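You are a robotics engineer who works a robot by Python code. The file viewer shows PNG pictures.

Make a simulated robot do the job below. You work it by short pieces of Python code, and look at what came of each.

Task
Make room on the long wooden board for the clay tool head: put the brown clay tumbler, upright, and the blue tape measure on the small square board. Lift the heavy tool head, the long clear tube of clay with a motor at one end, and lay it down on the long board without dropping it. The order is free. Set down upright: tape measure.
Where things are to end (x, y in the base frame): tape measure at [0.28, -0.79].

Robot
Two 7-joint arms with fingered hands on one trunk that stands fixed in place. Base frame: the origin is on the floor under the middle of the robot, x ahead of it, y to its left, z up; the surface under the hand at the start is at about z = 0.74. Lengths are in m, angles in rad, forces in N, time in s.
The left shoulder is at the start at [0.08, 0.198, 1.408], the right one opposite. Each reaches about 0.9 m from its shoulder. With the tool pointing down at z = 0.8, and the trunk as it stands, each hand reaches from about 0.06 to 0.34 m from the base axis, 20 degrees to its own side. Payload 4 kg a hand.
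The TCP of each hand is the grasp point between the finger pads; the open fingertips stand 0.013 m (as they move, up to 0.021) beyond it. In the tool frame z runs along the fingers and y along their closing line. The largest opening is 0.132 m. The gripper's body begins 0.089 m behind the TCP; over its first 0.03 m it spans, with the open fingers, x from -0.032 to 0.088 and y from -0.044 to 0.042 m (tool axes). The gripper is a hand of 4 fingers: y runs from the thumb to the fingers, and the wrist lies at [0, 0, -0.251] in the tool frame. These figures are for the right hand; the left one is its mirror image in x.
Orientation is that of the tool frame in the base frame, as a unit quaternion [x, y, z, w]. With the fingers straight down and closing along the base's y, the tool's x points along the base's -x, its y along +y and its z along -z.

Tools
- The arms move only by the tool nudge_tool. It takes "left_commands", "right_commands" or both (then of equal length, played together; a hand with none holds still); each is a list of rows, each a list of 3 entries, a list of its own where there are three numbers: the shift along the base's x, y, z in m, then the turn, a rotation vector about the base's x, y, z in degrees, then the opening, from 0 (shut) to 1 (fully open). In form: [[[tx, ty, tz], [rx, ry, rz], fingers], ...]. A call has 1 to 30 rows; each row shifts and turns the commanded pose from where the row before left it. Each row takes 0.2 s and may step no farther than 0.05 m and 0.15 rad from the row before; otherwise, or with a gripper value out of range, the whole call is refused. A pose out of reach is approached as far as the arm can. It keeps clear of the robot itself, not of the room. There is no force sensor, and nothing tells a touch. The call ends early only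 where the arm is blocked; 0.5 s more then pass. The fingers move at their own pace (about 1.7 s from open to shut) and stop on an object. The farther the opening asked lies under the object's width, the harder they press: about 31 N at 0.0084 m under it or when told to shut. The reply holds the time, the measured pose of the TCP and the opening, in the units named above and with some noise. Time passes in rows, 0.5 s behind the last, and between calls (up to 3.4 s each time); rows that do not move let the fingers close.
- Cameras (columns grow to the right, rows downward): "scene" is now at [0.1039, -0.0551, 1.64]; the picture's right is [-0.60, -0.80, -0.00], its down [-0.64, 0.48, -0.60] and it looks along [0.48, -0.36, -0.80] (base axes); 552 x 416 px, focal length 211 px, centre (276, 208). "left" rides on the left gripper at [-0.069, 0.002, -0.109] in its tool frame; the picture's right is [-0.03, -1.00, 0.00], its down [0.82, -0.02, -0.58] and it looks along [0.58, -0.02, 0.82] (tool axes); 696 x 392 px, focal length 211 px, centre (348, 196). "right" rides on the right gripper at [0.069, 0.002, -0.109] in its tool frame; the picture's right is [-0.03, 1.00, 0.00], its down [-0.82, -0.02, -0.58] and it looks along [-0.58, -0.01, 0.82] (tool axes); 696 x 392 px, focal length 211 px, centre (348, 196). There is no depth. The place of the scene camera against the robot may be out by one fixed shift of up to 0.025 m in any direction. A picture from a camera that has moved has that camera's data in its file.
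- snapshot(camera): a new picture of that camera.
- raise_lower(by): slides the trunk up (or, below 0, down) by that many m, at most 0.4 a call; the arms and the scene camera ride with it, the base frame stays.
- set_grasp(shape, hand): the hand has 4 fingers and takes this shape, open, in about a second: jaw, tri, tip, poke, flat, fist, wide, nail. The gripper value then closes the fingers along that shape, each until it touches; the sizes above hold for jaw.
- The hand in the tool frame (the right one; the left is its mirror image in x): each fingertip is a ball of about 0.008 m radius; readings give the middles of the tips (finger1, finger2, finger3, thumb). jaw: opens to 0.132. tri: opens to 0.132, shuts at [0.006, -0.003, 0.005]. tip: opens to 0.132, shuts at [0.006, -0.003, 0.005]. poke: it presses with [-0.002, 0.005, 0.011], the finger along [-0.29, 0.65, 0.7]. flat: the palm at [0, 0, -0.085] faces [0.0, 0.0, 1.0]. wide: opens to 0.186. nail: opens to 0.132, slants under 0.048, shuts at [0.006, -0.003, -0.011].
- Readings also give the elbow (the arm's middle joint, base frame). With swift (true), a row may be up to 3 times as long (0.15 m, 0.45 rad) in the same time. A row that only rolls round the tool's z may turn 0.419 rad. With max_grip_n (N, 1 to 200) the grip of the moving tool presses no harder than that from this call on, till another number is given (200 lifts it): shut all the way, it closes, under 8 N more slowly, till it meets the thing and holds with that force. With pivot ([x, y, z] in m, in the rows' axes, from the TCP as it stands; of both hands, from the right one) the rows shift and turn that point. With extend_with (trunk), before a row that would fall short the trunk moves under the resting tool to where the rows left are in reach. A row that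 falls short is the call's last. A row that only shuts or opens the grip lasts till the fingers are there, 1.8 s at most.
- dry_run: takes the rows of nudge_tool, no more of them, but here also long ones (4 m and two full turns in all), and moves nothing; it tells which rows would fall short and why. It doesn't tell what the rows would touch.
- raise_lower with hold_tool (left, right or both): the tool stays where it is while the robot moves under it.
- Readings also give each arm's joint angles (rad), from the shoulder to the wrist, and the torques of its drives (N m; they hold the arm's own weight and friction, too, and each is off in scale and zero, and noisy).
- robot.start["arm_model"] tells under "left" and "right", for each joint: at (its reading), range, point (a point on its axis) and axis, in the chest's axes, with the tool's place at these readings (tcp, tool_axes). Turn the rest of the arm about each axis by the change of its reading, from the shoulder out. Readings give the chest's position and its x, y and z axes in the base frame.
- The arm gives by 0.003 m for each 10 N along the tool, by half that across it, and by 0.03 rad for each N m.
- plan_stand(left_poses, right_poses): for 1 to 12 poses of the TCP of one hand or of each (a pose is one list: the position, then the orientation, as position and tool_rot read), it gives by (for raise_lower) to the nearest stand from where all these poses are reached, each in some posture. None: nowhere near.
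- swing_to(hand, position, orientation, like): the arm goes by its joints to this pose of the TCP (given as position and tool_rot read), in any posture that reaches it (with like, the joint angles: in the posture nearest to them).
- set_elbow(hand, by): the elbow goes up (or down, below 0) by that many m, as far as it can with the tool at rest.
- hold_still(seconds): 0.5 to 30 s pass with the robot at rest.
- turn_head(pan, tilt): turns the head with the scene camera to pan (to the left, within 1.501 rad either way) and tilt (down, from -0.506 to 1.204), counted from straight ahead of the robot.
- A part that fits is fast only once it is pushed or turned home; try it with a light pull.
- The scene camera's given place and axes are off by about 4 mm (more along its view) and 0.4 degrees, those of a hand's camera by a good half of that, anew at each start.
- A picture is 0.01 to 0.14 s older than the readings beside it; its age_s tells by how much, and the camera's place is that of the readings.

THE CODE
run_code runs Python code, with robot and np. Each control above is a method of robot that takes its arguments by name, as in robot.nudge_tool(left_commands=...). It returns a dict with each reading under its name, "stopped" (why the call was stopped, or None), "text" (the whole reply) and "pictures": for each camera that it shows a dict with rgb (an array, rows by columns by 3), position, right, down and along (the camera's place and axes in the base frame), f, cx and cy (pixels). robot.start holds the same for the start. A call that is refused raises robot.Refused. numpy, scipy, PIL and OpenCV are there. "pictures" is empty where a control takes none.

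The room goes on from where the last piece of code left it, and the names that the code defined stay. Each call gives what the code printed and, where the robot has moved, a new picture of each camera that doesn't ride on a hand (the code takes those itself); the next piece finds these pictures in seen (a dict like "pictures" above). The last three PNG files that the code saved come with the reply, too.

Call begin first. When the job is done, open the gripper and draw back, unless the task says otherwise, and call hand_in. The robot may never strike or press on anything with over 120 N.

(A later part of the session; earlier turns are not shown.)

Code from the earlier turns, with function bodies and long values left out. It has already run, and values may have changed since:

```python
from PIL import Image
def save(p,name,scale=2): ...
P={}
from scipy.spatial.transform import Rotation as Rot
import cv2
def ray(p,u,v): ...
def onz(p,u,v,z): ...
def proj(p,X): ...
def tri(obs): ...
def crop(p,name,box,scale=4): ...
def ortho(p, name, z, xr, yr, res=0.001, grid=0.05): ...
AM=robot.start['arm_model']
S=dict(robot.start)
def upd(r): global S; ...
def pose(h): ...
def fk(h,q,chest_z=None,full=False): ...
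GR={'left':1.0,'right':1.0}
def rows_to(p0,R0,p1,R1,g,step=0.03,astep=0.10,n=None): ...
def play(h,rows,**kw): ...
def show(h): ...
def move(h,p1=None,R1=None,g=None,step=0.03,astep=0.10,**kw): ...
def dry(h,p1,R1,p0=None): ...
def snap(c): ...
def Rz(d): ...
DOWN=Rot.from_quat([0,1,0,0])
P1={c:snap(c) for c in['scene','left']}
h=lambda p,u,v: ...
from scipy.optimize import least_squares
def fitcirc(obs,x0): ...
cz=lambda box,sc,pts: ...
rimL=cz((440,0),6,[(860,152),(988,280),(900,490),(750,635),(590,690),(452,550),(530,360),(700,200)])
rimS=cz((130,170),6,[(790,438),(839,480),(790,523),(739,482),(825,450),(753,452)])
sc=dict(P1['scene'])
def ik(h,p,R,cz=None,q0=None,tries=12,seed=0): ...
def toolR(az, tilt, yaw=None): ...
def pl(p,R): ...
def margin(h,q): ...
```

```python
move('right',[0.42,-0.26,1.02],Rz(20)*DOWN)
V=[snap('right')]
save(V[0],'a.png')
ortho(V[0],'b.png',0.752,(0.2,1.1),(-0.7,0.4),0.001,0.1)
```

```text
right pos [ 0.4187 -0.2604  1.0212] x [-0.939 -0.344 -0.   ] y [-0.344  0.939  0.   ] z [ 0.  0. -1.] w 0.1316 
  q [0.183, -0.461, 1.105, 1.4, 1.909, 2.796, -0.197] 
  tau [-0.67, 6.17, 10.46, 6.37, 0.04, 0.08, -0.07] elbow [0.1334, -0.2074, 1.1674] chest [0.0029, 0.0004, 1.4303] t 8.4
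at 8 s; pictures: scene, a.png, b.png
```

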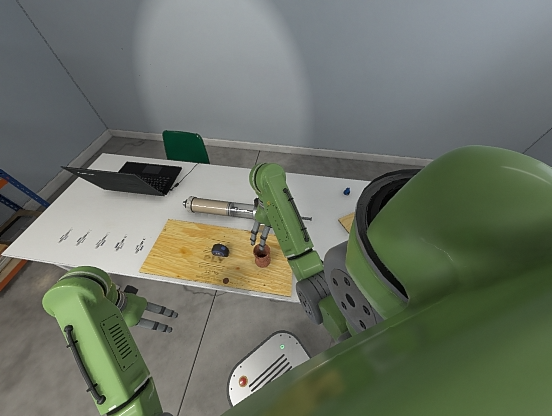

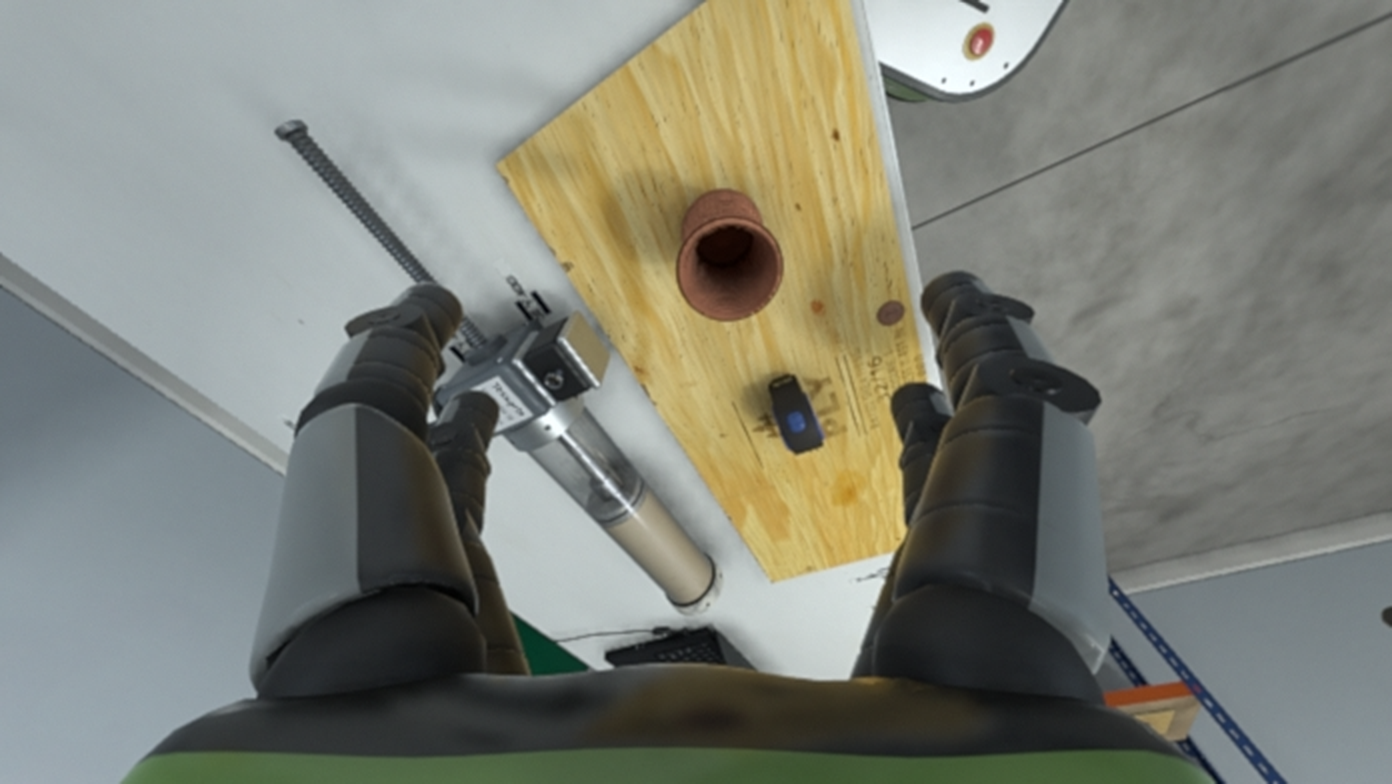

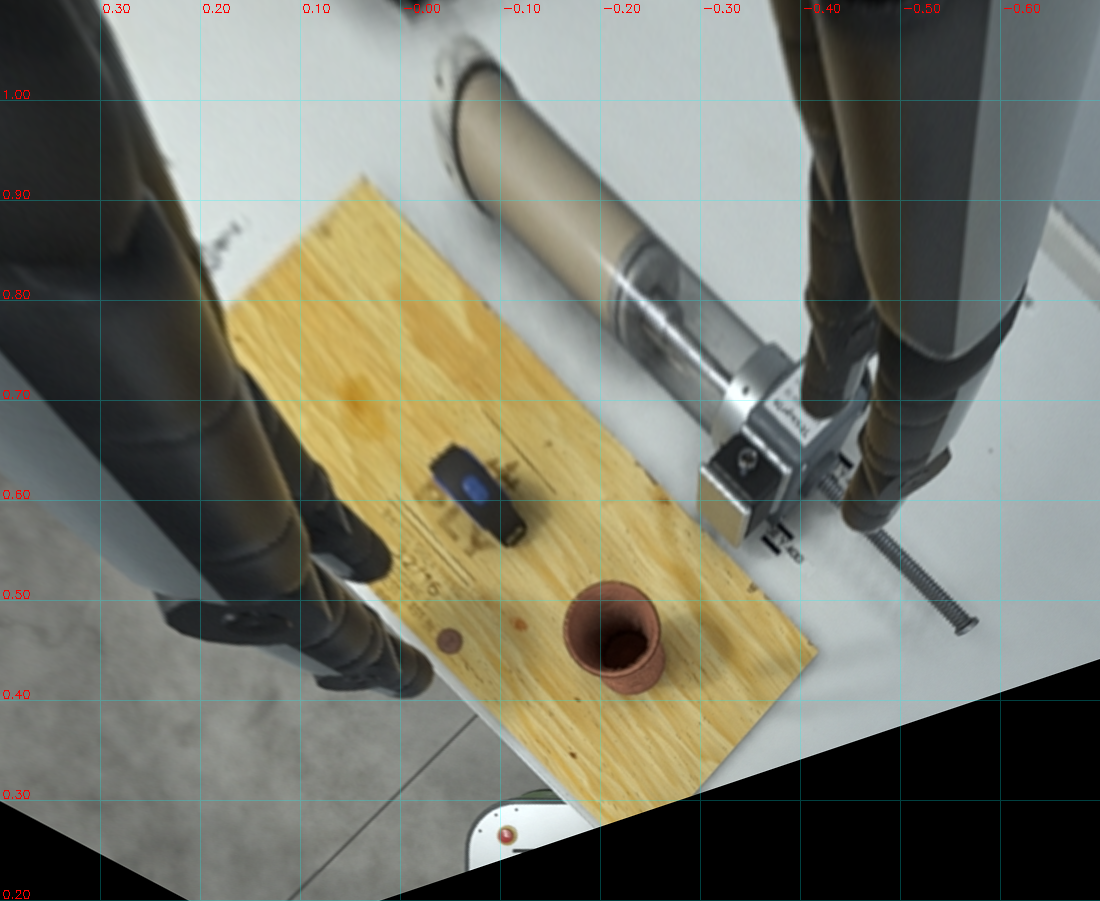

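```python
crop(V[0],'a.png',(320,80,440,240),6)
rimR=[(u/2-.5,v/2-.5) for u,v in [(730,217),(783,266),(730,322),(677,268)]]
print(fitcirc([(P['left'],rimL),(V[0],rimR)],[0.45,-0.23,0.85,0.035]))
move('right',[0.52,-0.18,1.0],toolR(40,22))
r=upd(robot.raise_lower(by=-0.2,hold_tool='right')); show('right');show('left')
V.append(snap('right')); save(V[-1],'b.png')
L=[snap('left')]; save(L[-1],'c.png')
```

```text
(array([ 0.4392, -0.2294,  0.8523,  0.0354]), np.float64(0.0012663042855788897))
right pos [ 0.5211 -0.1783  0.9996] x [-0.711 -0.596 -0.373] y [-0.643  0.765  0.004] z [ 0.283  0.243 -0.928] w 0.1316 
  q [0.113, -0.12, 0.552, 1.623, 2.634, 2.22, 0.066] 
  tau [-0.41, 8.26, 10.08, 6.64, 0.37, -0.07, -0.01] elbow [0.1617, -0.2057, 1.1277] chest [0.0031, 0.0004, 1.4303] t 10.2
right pos [ 0.5205 -0.1793  1.001 ] x [-0.713 -0.594 -0.373] y [-0.64   0.769 -0.001] z [ 0.288  0.238 -0.928] w 0.1316 
  q [0.115, -0.096, 0.752, 1.63, 2.335, 2.655, -0.185] 
  tau [-0.93, 9.2, 10.27, 5.85, 0.28, 0.06, -0.05] elbow [0.1944, -0.2107, 1.0635] chest [0.0026, -0.0003, 1.3389] t 14.2
left pos [0.3998 0.1831 0.8968] x [ 0.702 -0.712 -0.002] y [-0.712 -0.702  0.001] z [-0.002  0.001 -1.   ] w 0.1319 
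  q [-0.045, -0.375, 0.737, 1.688, 1.881, 2.822, -0.433] 
  tau [0.22, 5.52, 10.62, 6.76, -0.07, -0.13, -0.08] elbow [0.1108, 0.1965, 1.039] chest [0.0026, -0.0003, 1.3389] t 14.2
at 14 s; pictures: scene, a.png, b.png, c.png
```

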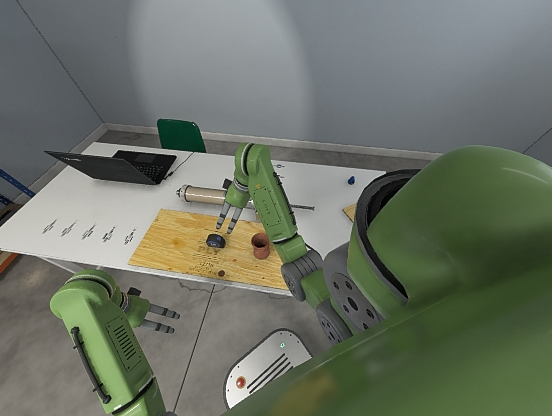

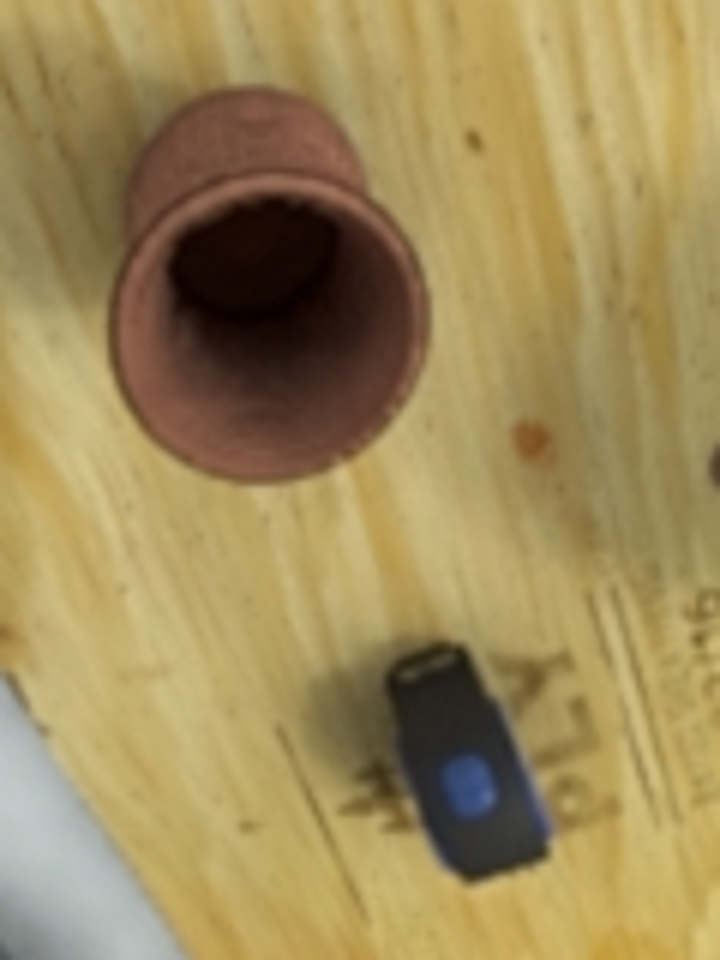

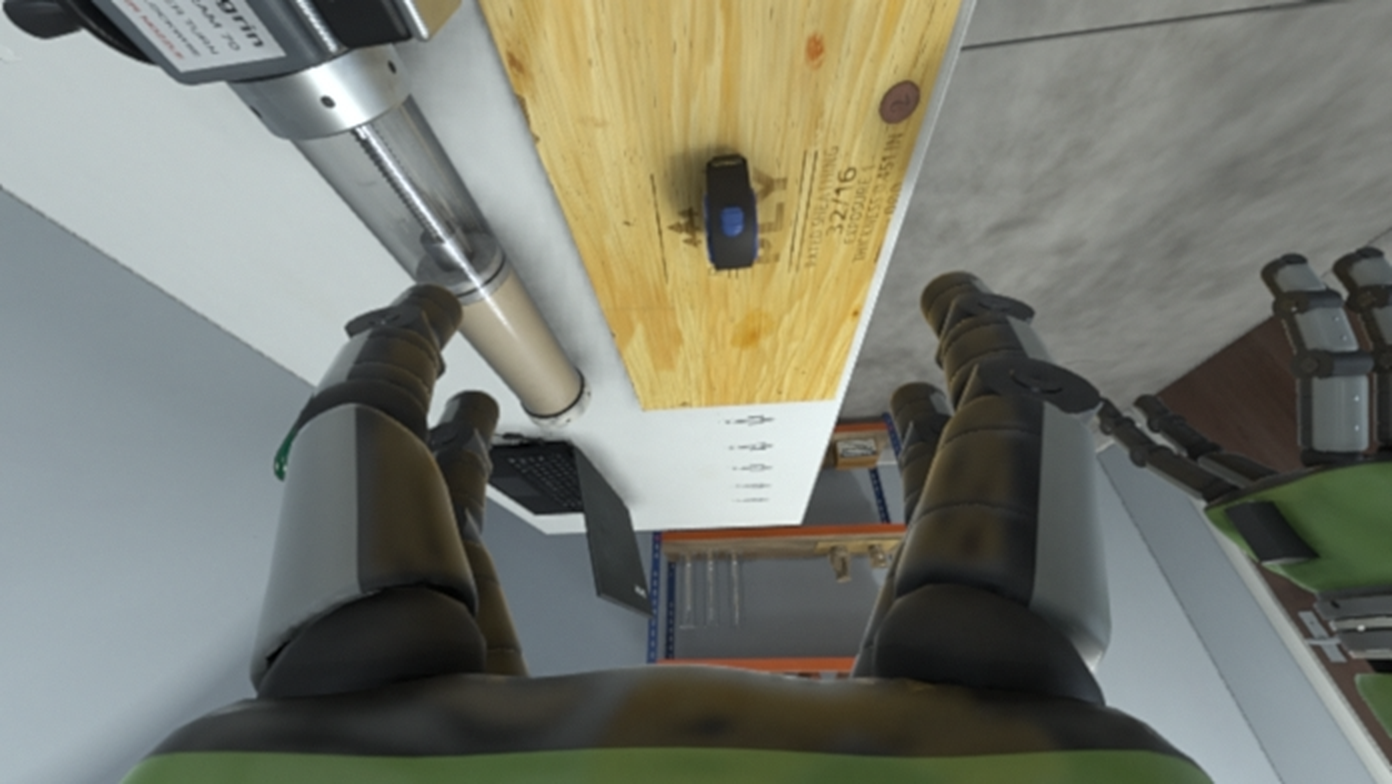

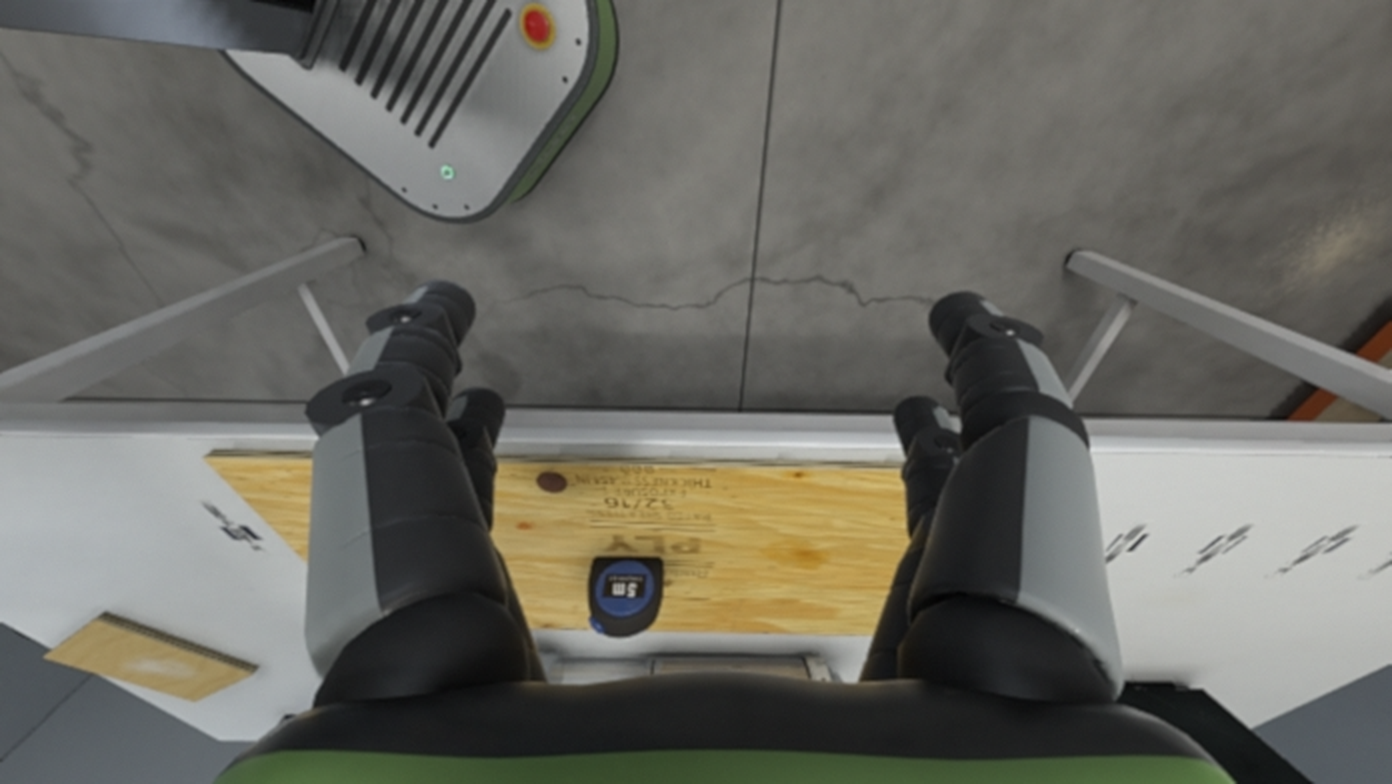

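```python
print(r['text'][:400])
hh=lambda p,u,v:(p,u/2-0.5,v/2-0.5)
print('button',tri([hh(V[0],796,422),hh(V[1],732,220),hh(L[0],597,624),hh(P1['left'],615,529)]))
print('coin',tri([hh(V[0],890,313),hh(V[1],900,102),hh(L[0],552,482),hh(P1['left'],579,408),hh(P['left'],719,92)]))
for u,v in[(590,557),(663,558)]: print(onz(*hh(L[0],u,v),0.753))
for u,v in[(707,160),(745,157)]: print(onz(*hh(V[1],u,v),0.753))
ortho(V[1],'a.png',0.80,(0.5,0.68),(-0.2,-0.02),0.0002,0.02)
crop(L[0],'b.png',(270,250,360,340),10)
crop(V[1],'c.png',(320,60,410,150),10)
```

```text
clock: 14.2
left_position: [0.3998, 0.1831, 0.8968]
left_tool_rot: [0.922, -0.386, -0.001, 0.0]
left_width: 0.1319
left_shape: jaw
left_fingertips: [[-0.0181, 0.0737, 0.0047], [0.0176, 0.074, 0.0048], [0.0174, -0.0745, 0.0049], [-0.0186, -0.0741, 0.0049]]
left_joint angles: [-0.045, -0.375, 0.737, 1.688, 1.881, 2.822, -0.433]
left_joint torques: [0.22, 5.52, 10.62, 6.76, -0.07, -0.13, -0.08]
left_
button (array([ 0.57  , -0.1081,  0.8112]), [array([ 0. , -0.1]), array([-0.6,  1.2]), array([-0.6,  0.1]), array([-0. , -0.6])])
coin (array([ 0.4583, -0.0487,  0.7512]), [array([ 0.6, -0.2]), array([-0.6,  0.3]), array([-0.9, -0.3]), array([-0.1, -0.1]), array([ 0.1, -2. ])])
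[ 0.5484 -0.1087  0.753 ]
[ 0.6   -0.057  0.753]
[ 0.5698 -0.1285  0.753 ]
[ 0.5503 -0.1072  0.753 ]
at 14 s; pictures: a.png, b.png, c.png
```

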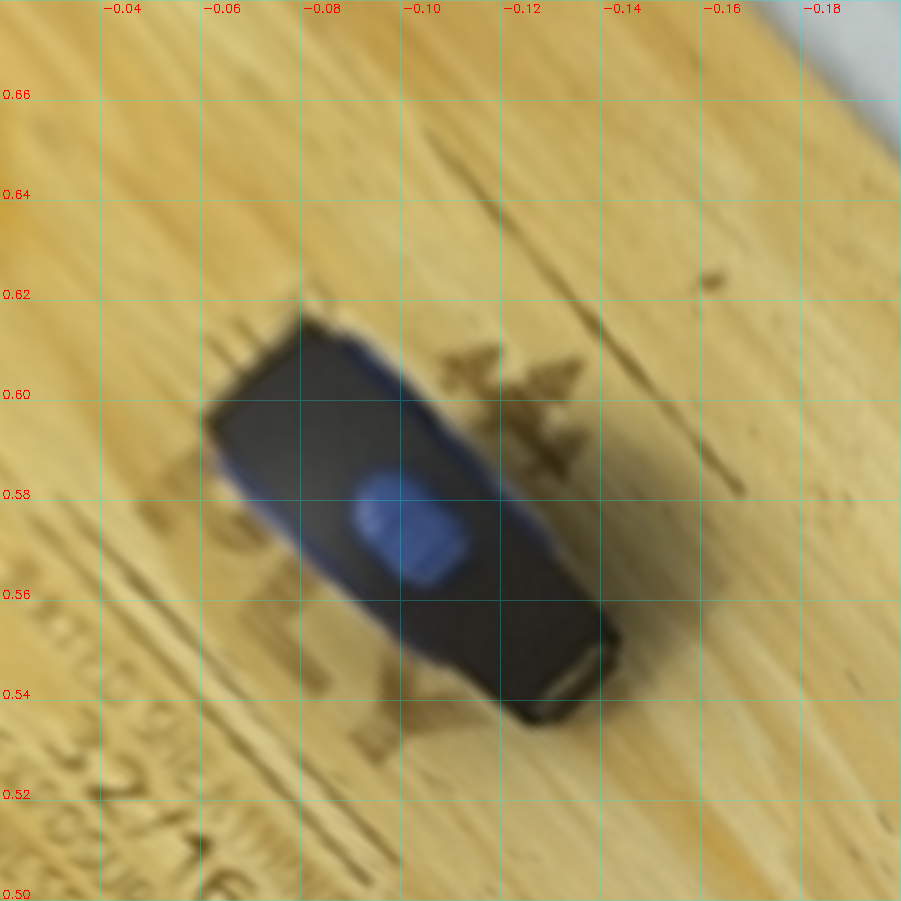

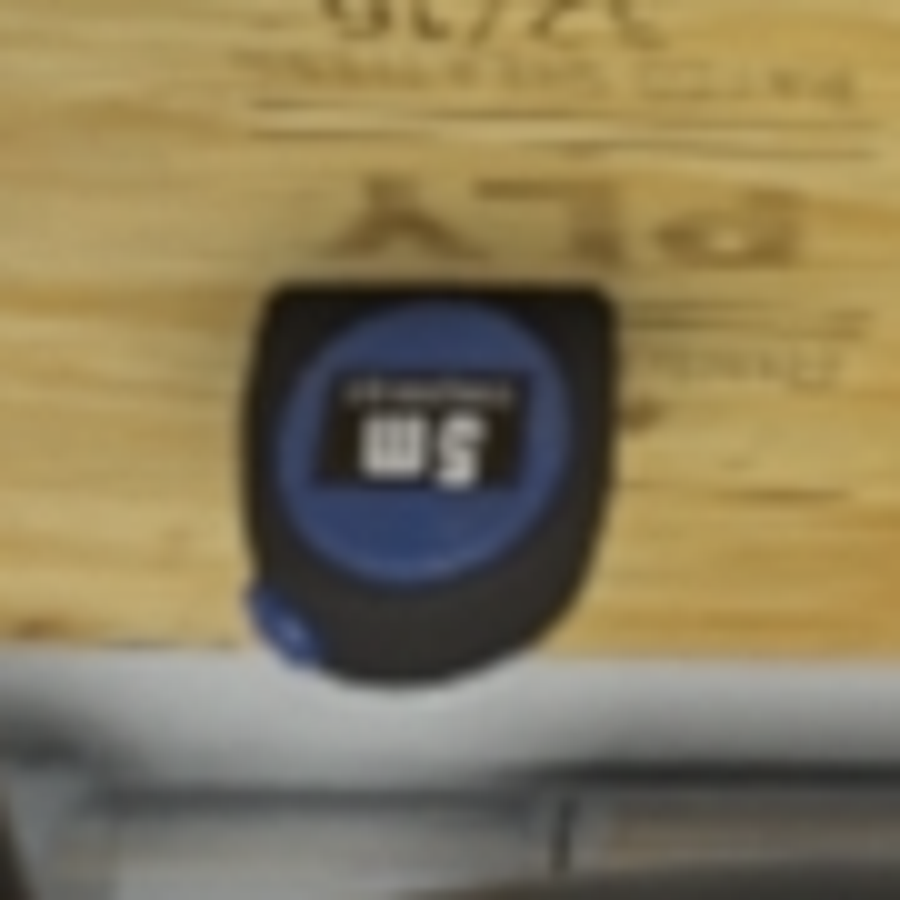

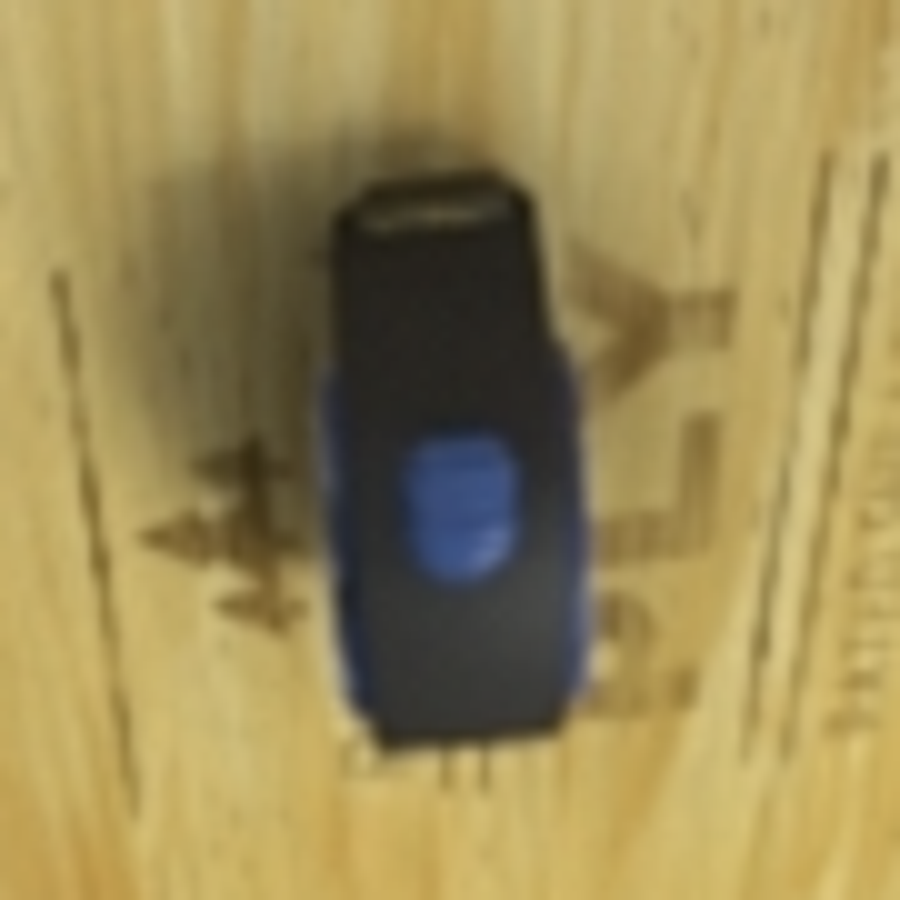

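```python
RT=toolR(44.5,20); TG=np.array([0.585,-0.0935,0.787]); zt=RT.as_matrix()[:,2]
move('right',TG-0.10*zt,RT,g=0.6)
r=upd(robot.raise_lower(by=-0.11,hold_tool='right')); print([l for l in r['text'].split('\n') if not l.startswith(('left_','right_'))]); show('right');show('left')
V.append(snap('right')); save(V[-1],'b.png')
def mark(p,pts,name,scale=2,box=None):
    im=Image.fromarray(p['rgb'])
    if box: im=im.crop(box)
    o=np.array(box[:2]) if box else np.zeros(2)
    im=np.array(im.resize((im.width*scale,im.height*scale),Image.BICUBIC))
    for X in pts:
        u=((proj(p,X)-o+0.5)*scale).round().astype(int); cv2.drawMarker(im,tuple(int(a) for a in u),(255,0,0),cv2.MARKER_CROSS,10,1)
    Image.fromarray(im).save(name)
mark(V[-1],[TG,[0.57,-0.1081,0.8112]],'b.png')
```

```text
right pos [ 0.5592 -0.1171  0.8821] x [-0.671 -0.659 -0.339] y [-0.701  0.713  0.002] z [ 0.241  0.239 -0.941] w 0.0793 
  q [-0.049, 0.094, 0.354, 1.508, 2.667, 2.082, 0.195] 
  tau [-1.15, 10.42, 10.1, 6.71, 0.26, 0.02, -0.08] elbow [0.2012, -0.1936, 1.035] chest [0.0029, -0.0001, 1.3389] t 15.8
['clock: 18.1', 'trunk travel left (down, up): [-0.64, 0.2]', 'chest position: [0.0026, -0.0011, 1.2356]', 'chest axes: [[1.0, 0.0, -0.002], [0.0, 1.0, 0.0], [0.002, 0.0, 1.0]]', 'head pan, tilt: [-0.641, 0.927]']
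right pos [ 0.5596 -0.1173  0.8811] x [-0.672 -0.657 -0.343] y [-0.699  0.715  0.001] z [ 0.244  0.24  -0.939] w 0.0792 
  q [-0.047, 0.14, 0.515, 1.581, 2.36, 2.559, -0.061] 
  tau [-0.84, 11.74, 10.06, 5.86, 0.3, -0.04, 0.02] elbow [0.2353, -0.1881, 0.9608] chest [0.0026, -0.0011, 1.2356] t 18.1
left pos [0.3997 0.1832 0.7861] x [ 0.702 -0.712 -0.002] y [-0.712 -0.702  0.001] z [-0.002  0.001 -1.   ] w 0.1319 
  q [-0.045, -0.326, 0.639, 1.738, 1.874, 2.831, -0.442] 
  tau [0.72, 6.39, 10.23, 6.69, -0.06, -0.22, -0.01] elbow [0.1116, 0.1936, 0.9329] chest [0.0026, -0.0011, 1.2356] t 18.1
at 18 s; pictures: scene, b.png
```

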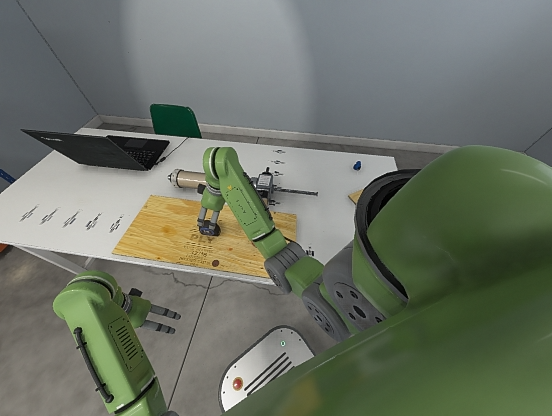

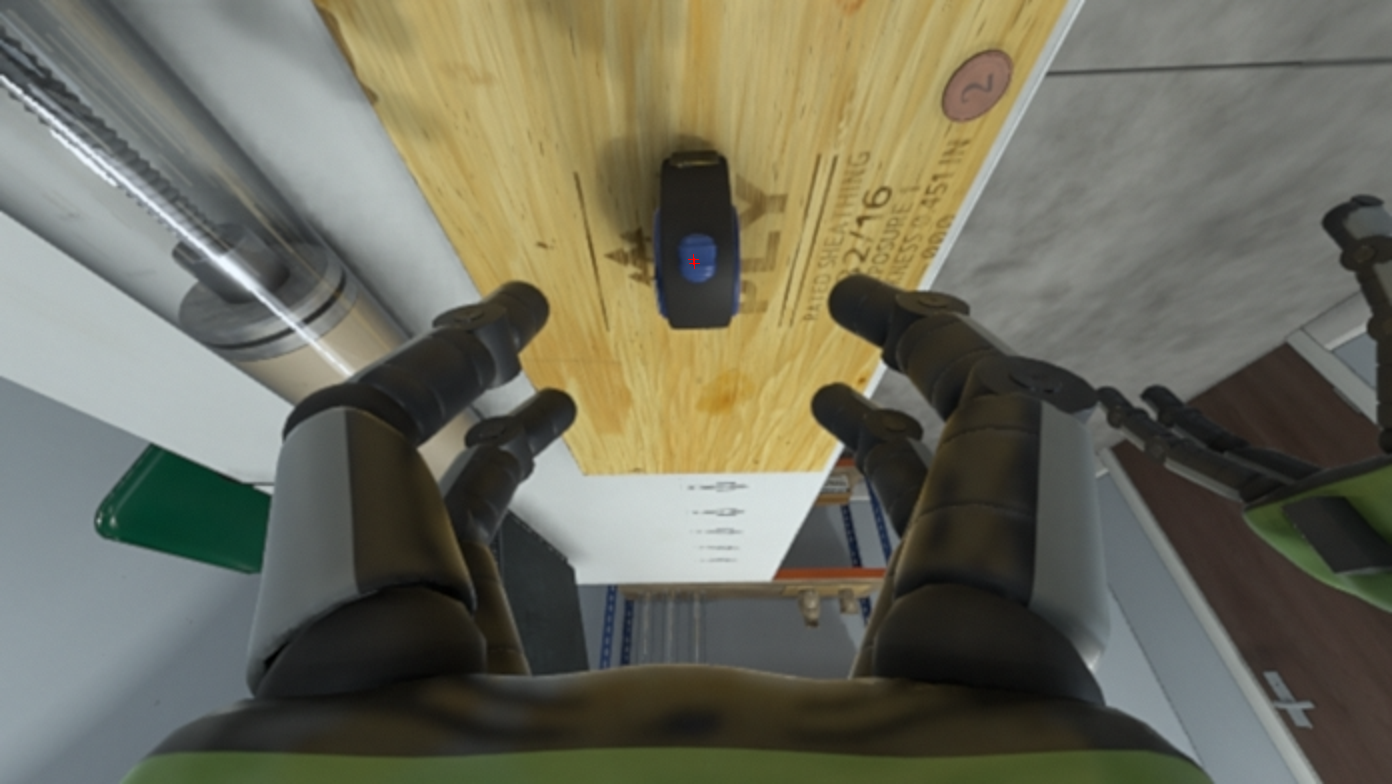

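```python
move('right',TG,RT,step=0.015)
V.append(snap('right')); mark(V[-1],[TG],'a.png')
def grip(h,g,n=1,**kw):
    GR[h]=g
    r=play(h,[[[0,0,0],[0,0,0],g]]*n,**kw); show(h); print('  tips',S[h+'_fingertips']); return r
grip('right',0.0,3,max_grip_n=15)
V.append(snap('right')); save(V[-1],'b.png')
L.append(snap('left')); save(L[-1],'c.png')
```

```text
right pos [ 0.586  -0.0935  0.7871] x [-0.669 -0.66  -0.342] y [-0.703  0.711  0.002] z [ 0.241  0.242 -0.94 ] w 0.0793 
  q [-0.099, 0.243, 0.234, 1.501, 2.644, 2.098, 0.236] 
  tau [-1.18, 12.07, 10.59, 6.63, 0.31, -0.12, -0.02] elbow [0.228, -0.1819, 0.937] chest [0.0033, 0.001, 1.2319] t 19.9
right pos [ 0.5857 -0.0935  0.7869] x [-0.668 -0.66  -0.343] y [-0.703  0.712 -0.   ] z [ 0.244  0.241 -0.939] w 0.0247 
  q [-0.099, 0.241, 0.234, 1.503, 2.644, 2.096, 0.237] 
  tau [-0.99, 12.14, 10.62, 7.16, 0.32, -0.14, 0.0] elbow [0.2249, -0.1844, 0.9333] chest [0.0032, 0.0009, 1.2318] t 22.7
  tips [[0.0177, 0.0217, 0.0055], [-0.0183, 0.0213, 0.0055], [-0.0176, -0.0195, 0.0052], [0.0184, -0.0206, 0.0052]]
at 23 s; pictures: scene, a.png, b.png, c.png
```

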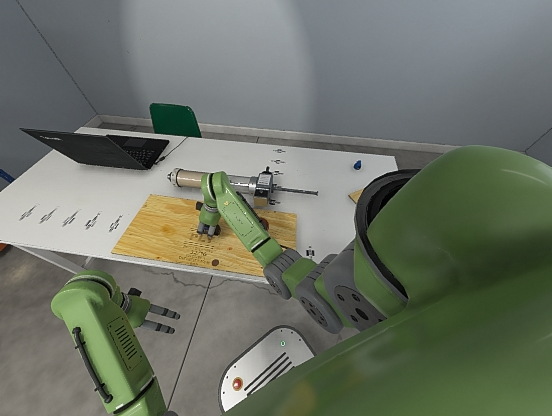

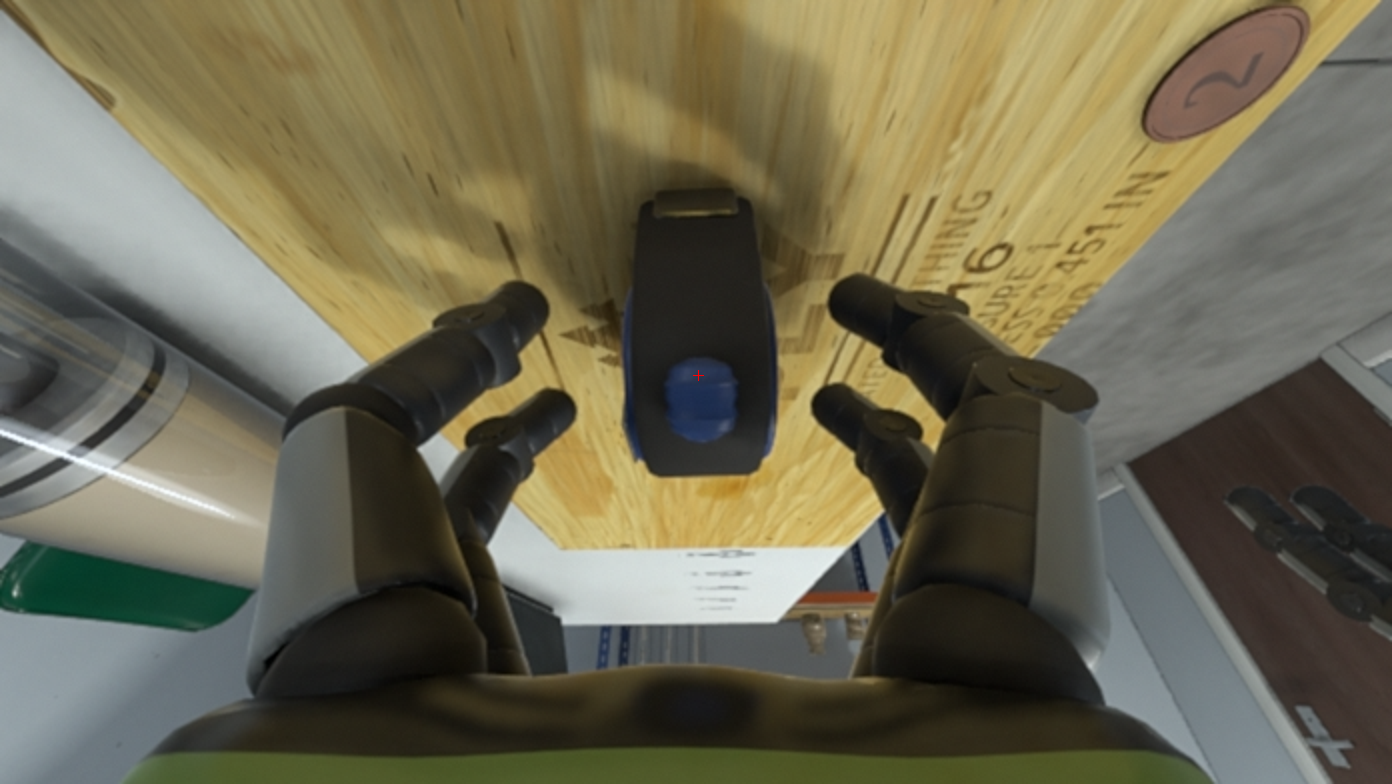

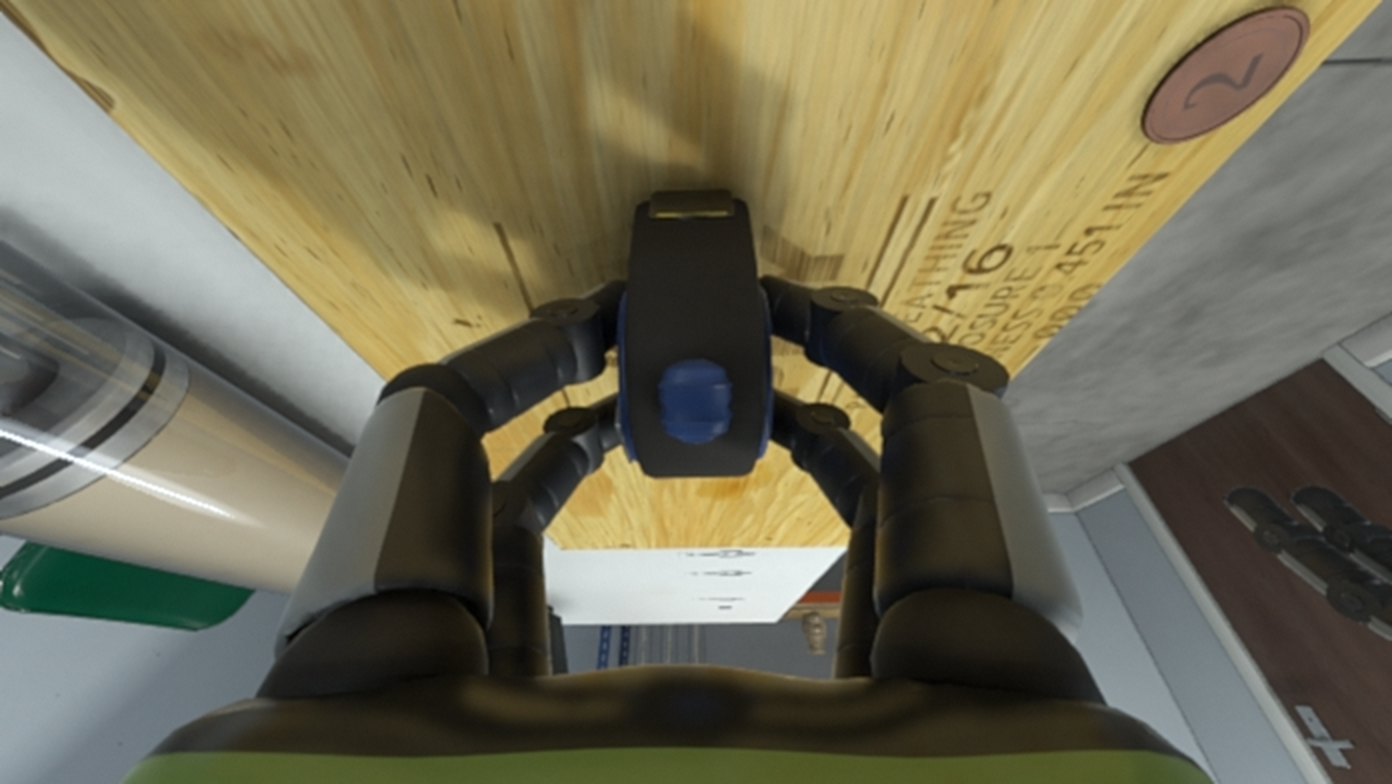

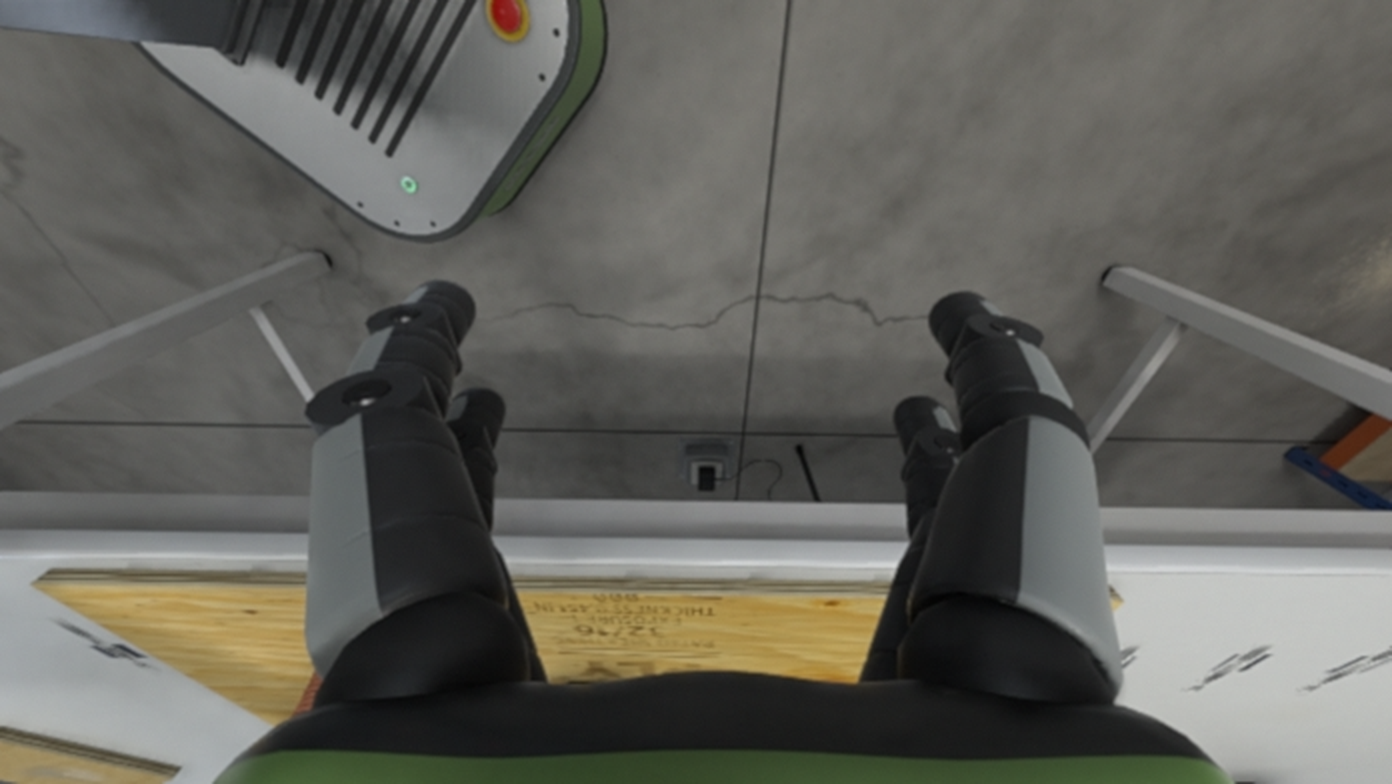

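```python
p0,R0=pose('right'); TAPE_Z=p0[2]; TAPE_R=R0
move('right',p0+[0,0,0.03],step=0.008)
move('right',p0+[0,0,0.15],step=0.02)
V.append(snap('right')); save(V[-1],'a.png')
SH=np.array([0.0795,-0.1975])
def arc(h,p1,R1,n,g=None):
    p0,R0=pose(h); g=GR[h] if g is None else g
    a0=np.arctan2(*(p0[:2]-SH)[::-1]);a1=np.arctan2(*(np.array(p1[:2])-SH)[::-1])
    r0=np.linalg.norm(p0[:2]-SH);r1=np.linalg.norm(np.array(p1[:2])-SH)
    rv=(R1*R0.inv()).as_rotvec(); rows=[];pp=p0;sp=0
    for i in range(1,n+1):
        t=i/n; s=0.5*t+0.5*(3*t*t-2*t**3)
        a=a0+(a1-a0)*s; rr=r0+(r1-r0)*s
        p=np.r_[SH+rr*np.array([np.cos(a),np.sin(a)]),p0[2]+(p1[2]-p0[2])*s]
        rows.append([(p-pp).tolist(),np.degrees(rv*(s-sp)).tolist(),float(g)]);pp=p;sp=s
    return rows
RP=Rz(-104.5)*TAPE_R
rows=arc('right',[0.28,-0.79,0.92],RP,28)
print(robot.dry_run(right_commands=rows+[[[0,0,-0.135],[0,0,0],0]])['text'])
```

```text
right pos [ 0.5856 -0.0938  0.8171] x [-0.666 -0.663 -0.341] y [-0.706  0.708  0.004] z [ 0.238  0.243 -0.94 ] w 0.0247 
  q [-0.098, 0.246, 0.291, 1.52, 2.574, 2.222, 0.171] 
  tau [-1.11, 14.38, 11.45, 7.22, 0.42, -0.03, -0.03] elbow [0.2357, -0.1824, 0.9432] chest [0.0034, 0.0009, 1.2318] t 24.0
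right pos [ 0.584  -0.0922  0.9399] x [-0.665 -0.663 -0.343] y [-0.706  0.708  0.001] z [ 0.243  0.243 -0.939] w 0.0247 
  q [-0.101, 0.255, 0.644, 1.422, 2.18, 2.765, -0.176] 
  tau [-0.75, 13.93, 12.15, 6.21, 0.32, 0.19, -0.05] elbow [0.277, -0.1807, 0.993] chest [0.0035, 0.001, 1.2318] t 25.7
every row is in reach
right fingertips at the last pose, as now bent (base frame): [[0.292, -0.767, 0.772], [0.309, -0.796, 0.784], [0.273, -0.817, 0.784], [0.256, -0.788, 0.772]]
at 26 s; pictures: scene, a.png
```

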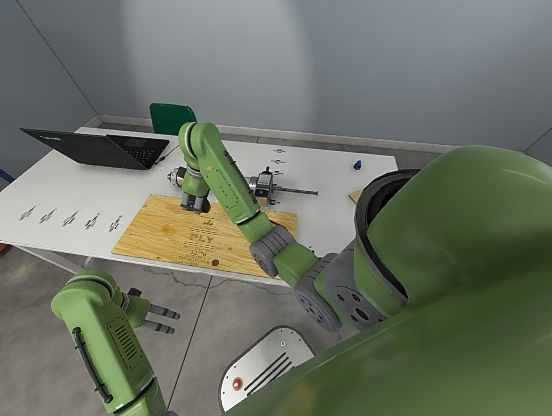

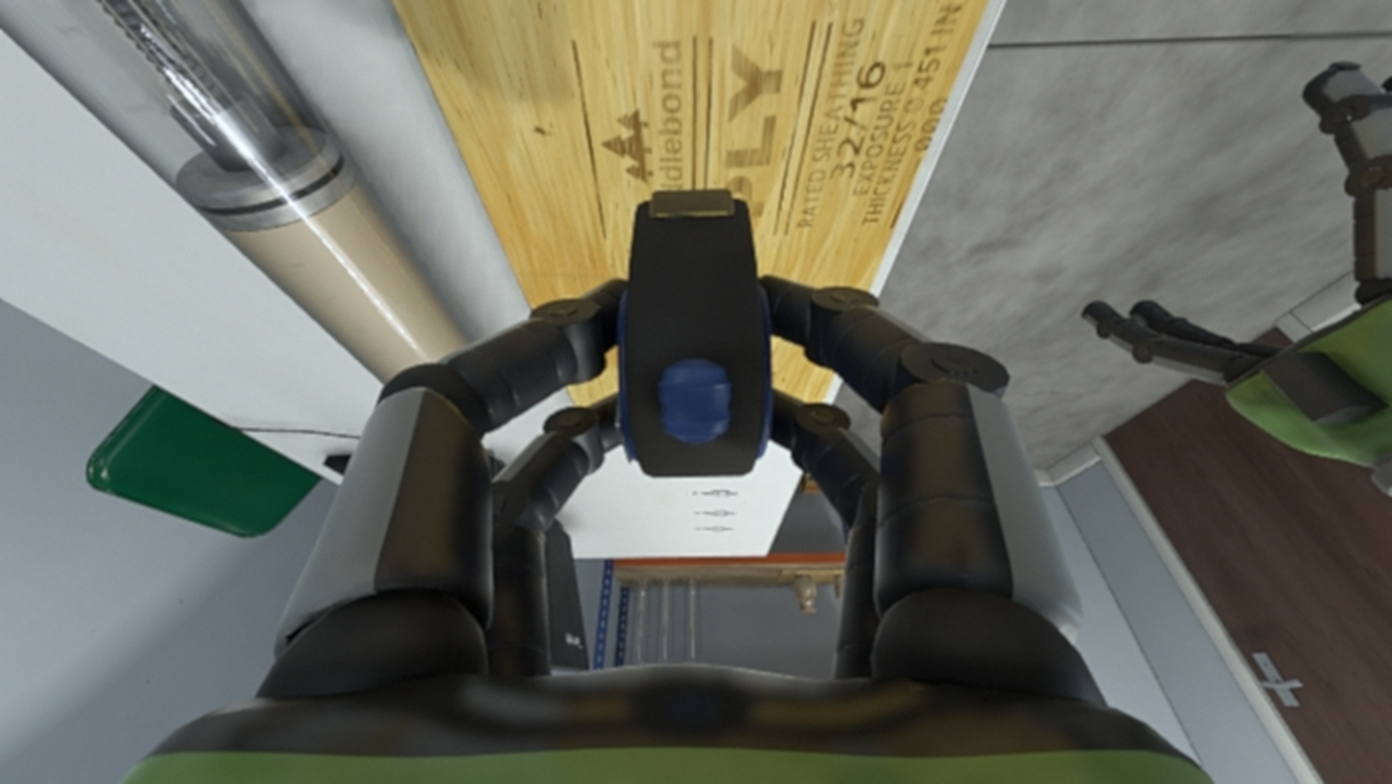

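```python
play('right',rows[:10]); show('right'); W=[snap('right')]
play('right',rows[10:21]); show('right'); W.append(snap('right'))
play('right',rows[21:]); show('right'); W.append(snap('right'))
for i,n in enumerate('abc'): save(W[i],n+'.png')
```

```text
right pos [ 0.6135 -0.3426  0.933 ] x [-0.925 -0.171 -0.34 ] y [-0.182  0.983  0.002] z [ 0.334  0.064 -0.94 ] w 0.0247 
  q [0.346, 0.384, 0.506, 1.372, 2.311, 2.548, 0.117] 
  tau [-1.03, 15.87, 12.05, 6.43, 0.24, 0.01, -0.03] elbow [0.2798, -0.2714, 1.0019] chest [0.003, -0.0004, 1.2354] t 28.7
right pos [ 0.431 -0.69   0.922] x [-0.736  0.586 -0.338] y [0.623 0.782 0.001] z [ 0.265 -0.209 -0.941] w 0.0247 
  q [0.998, 0.572, 0.342, 1.243, 2.41, 2.306, 0.447] 
  tau [-1.55, 17.64, 12.93, 7.51, 0.12, -0.25, -0.04] elbow [0.2116, -0.4033, 1.0222] chest [0.002, -0.0019, 1.236] t 31.5
right pos [ 0.2801 -0.793   0.9187] x [-0.474  0.813 -0.34 ] y [ 0.864  0.503 -0.002] z [ 0.169 -0.295 -0.94 ] w 0.0247 
  q [1.279, 0.658, 0.279, 1.164, 2.45, 2.192, 0.592] 
  tau [-1.0, 18.51, 13.42, 7.64, 0.11, -0.2, -0.06] elbow [0.1546, -0.4449, 1.0322] chest [0.0013, -0.0023, 1.236] t 33.5
at 34 s; pictures: scene, a.png, b.png, c.png
```

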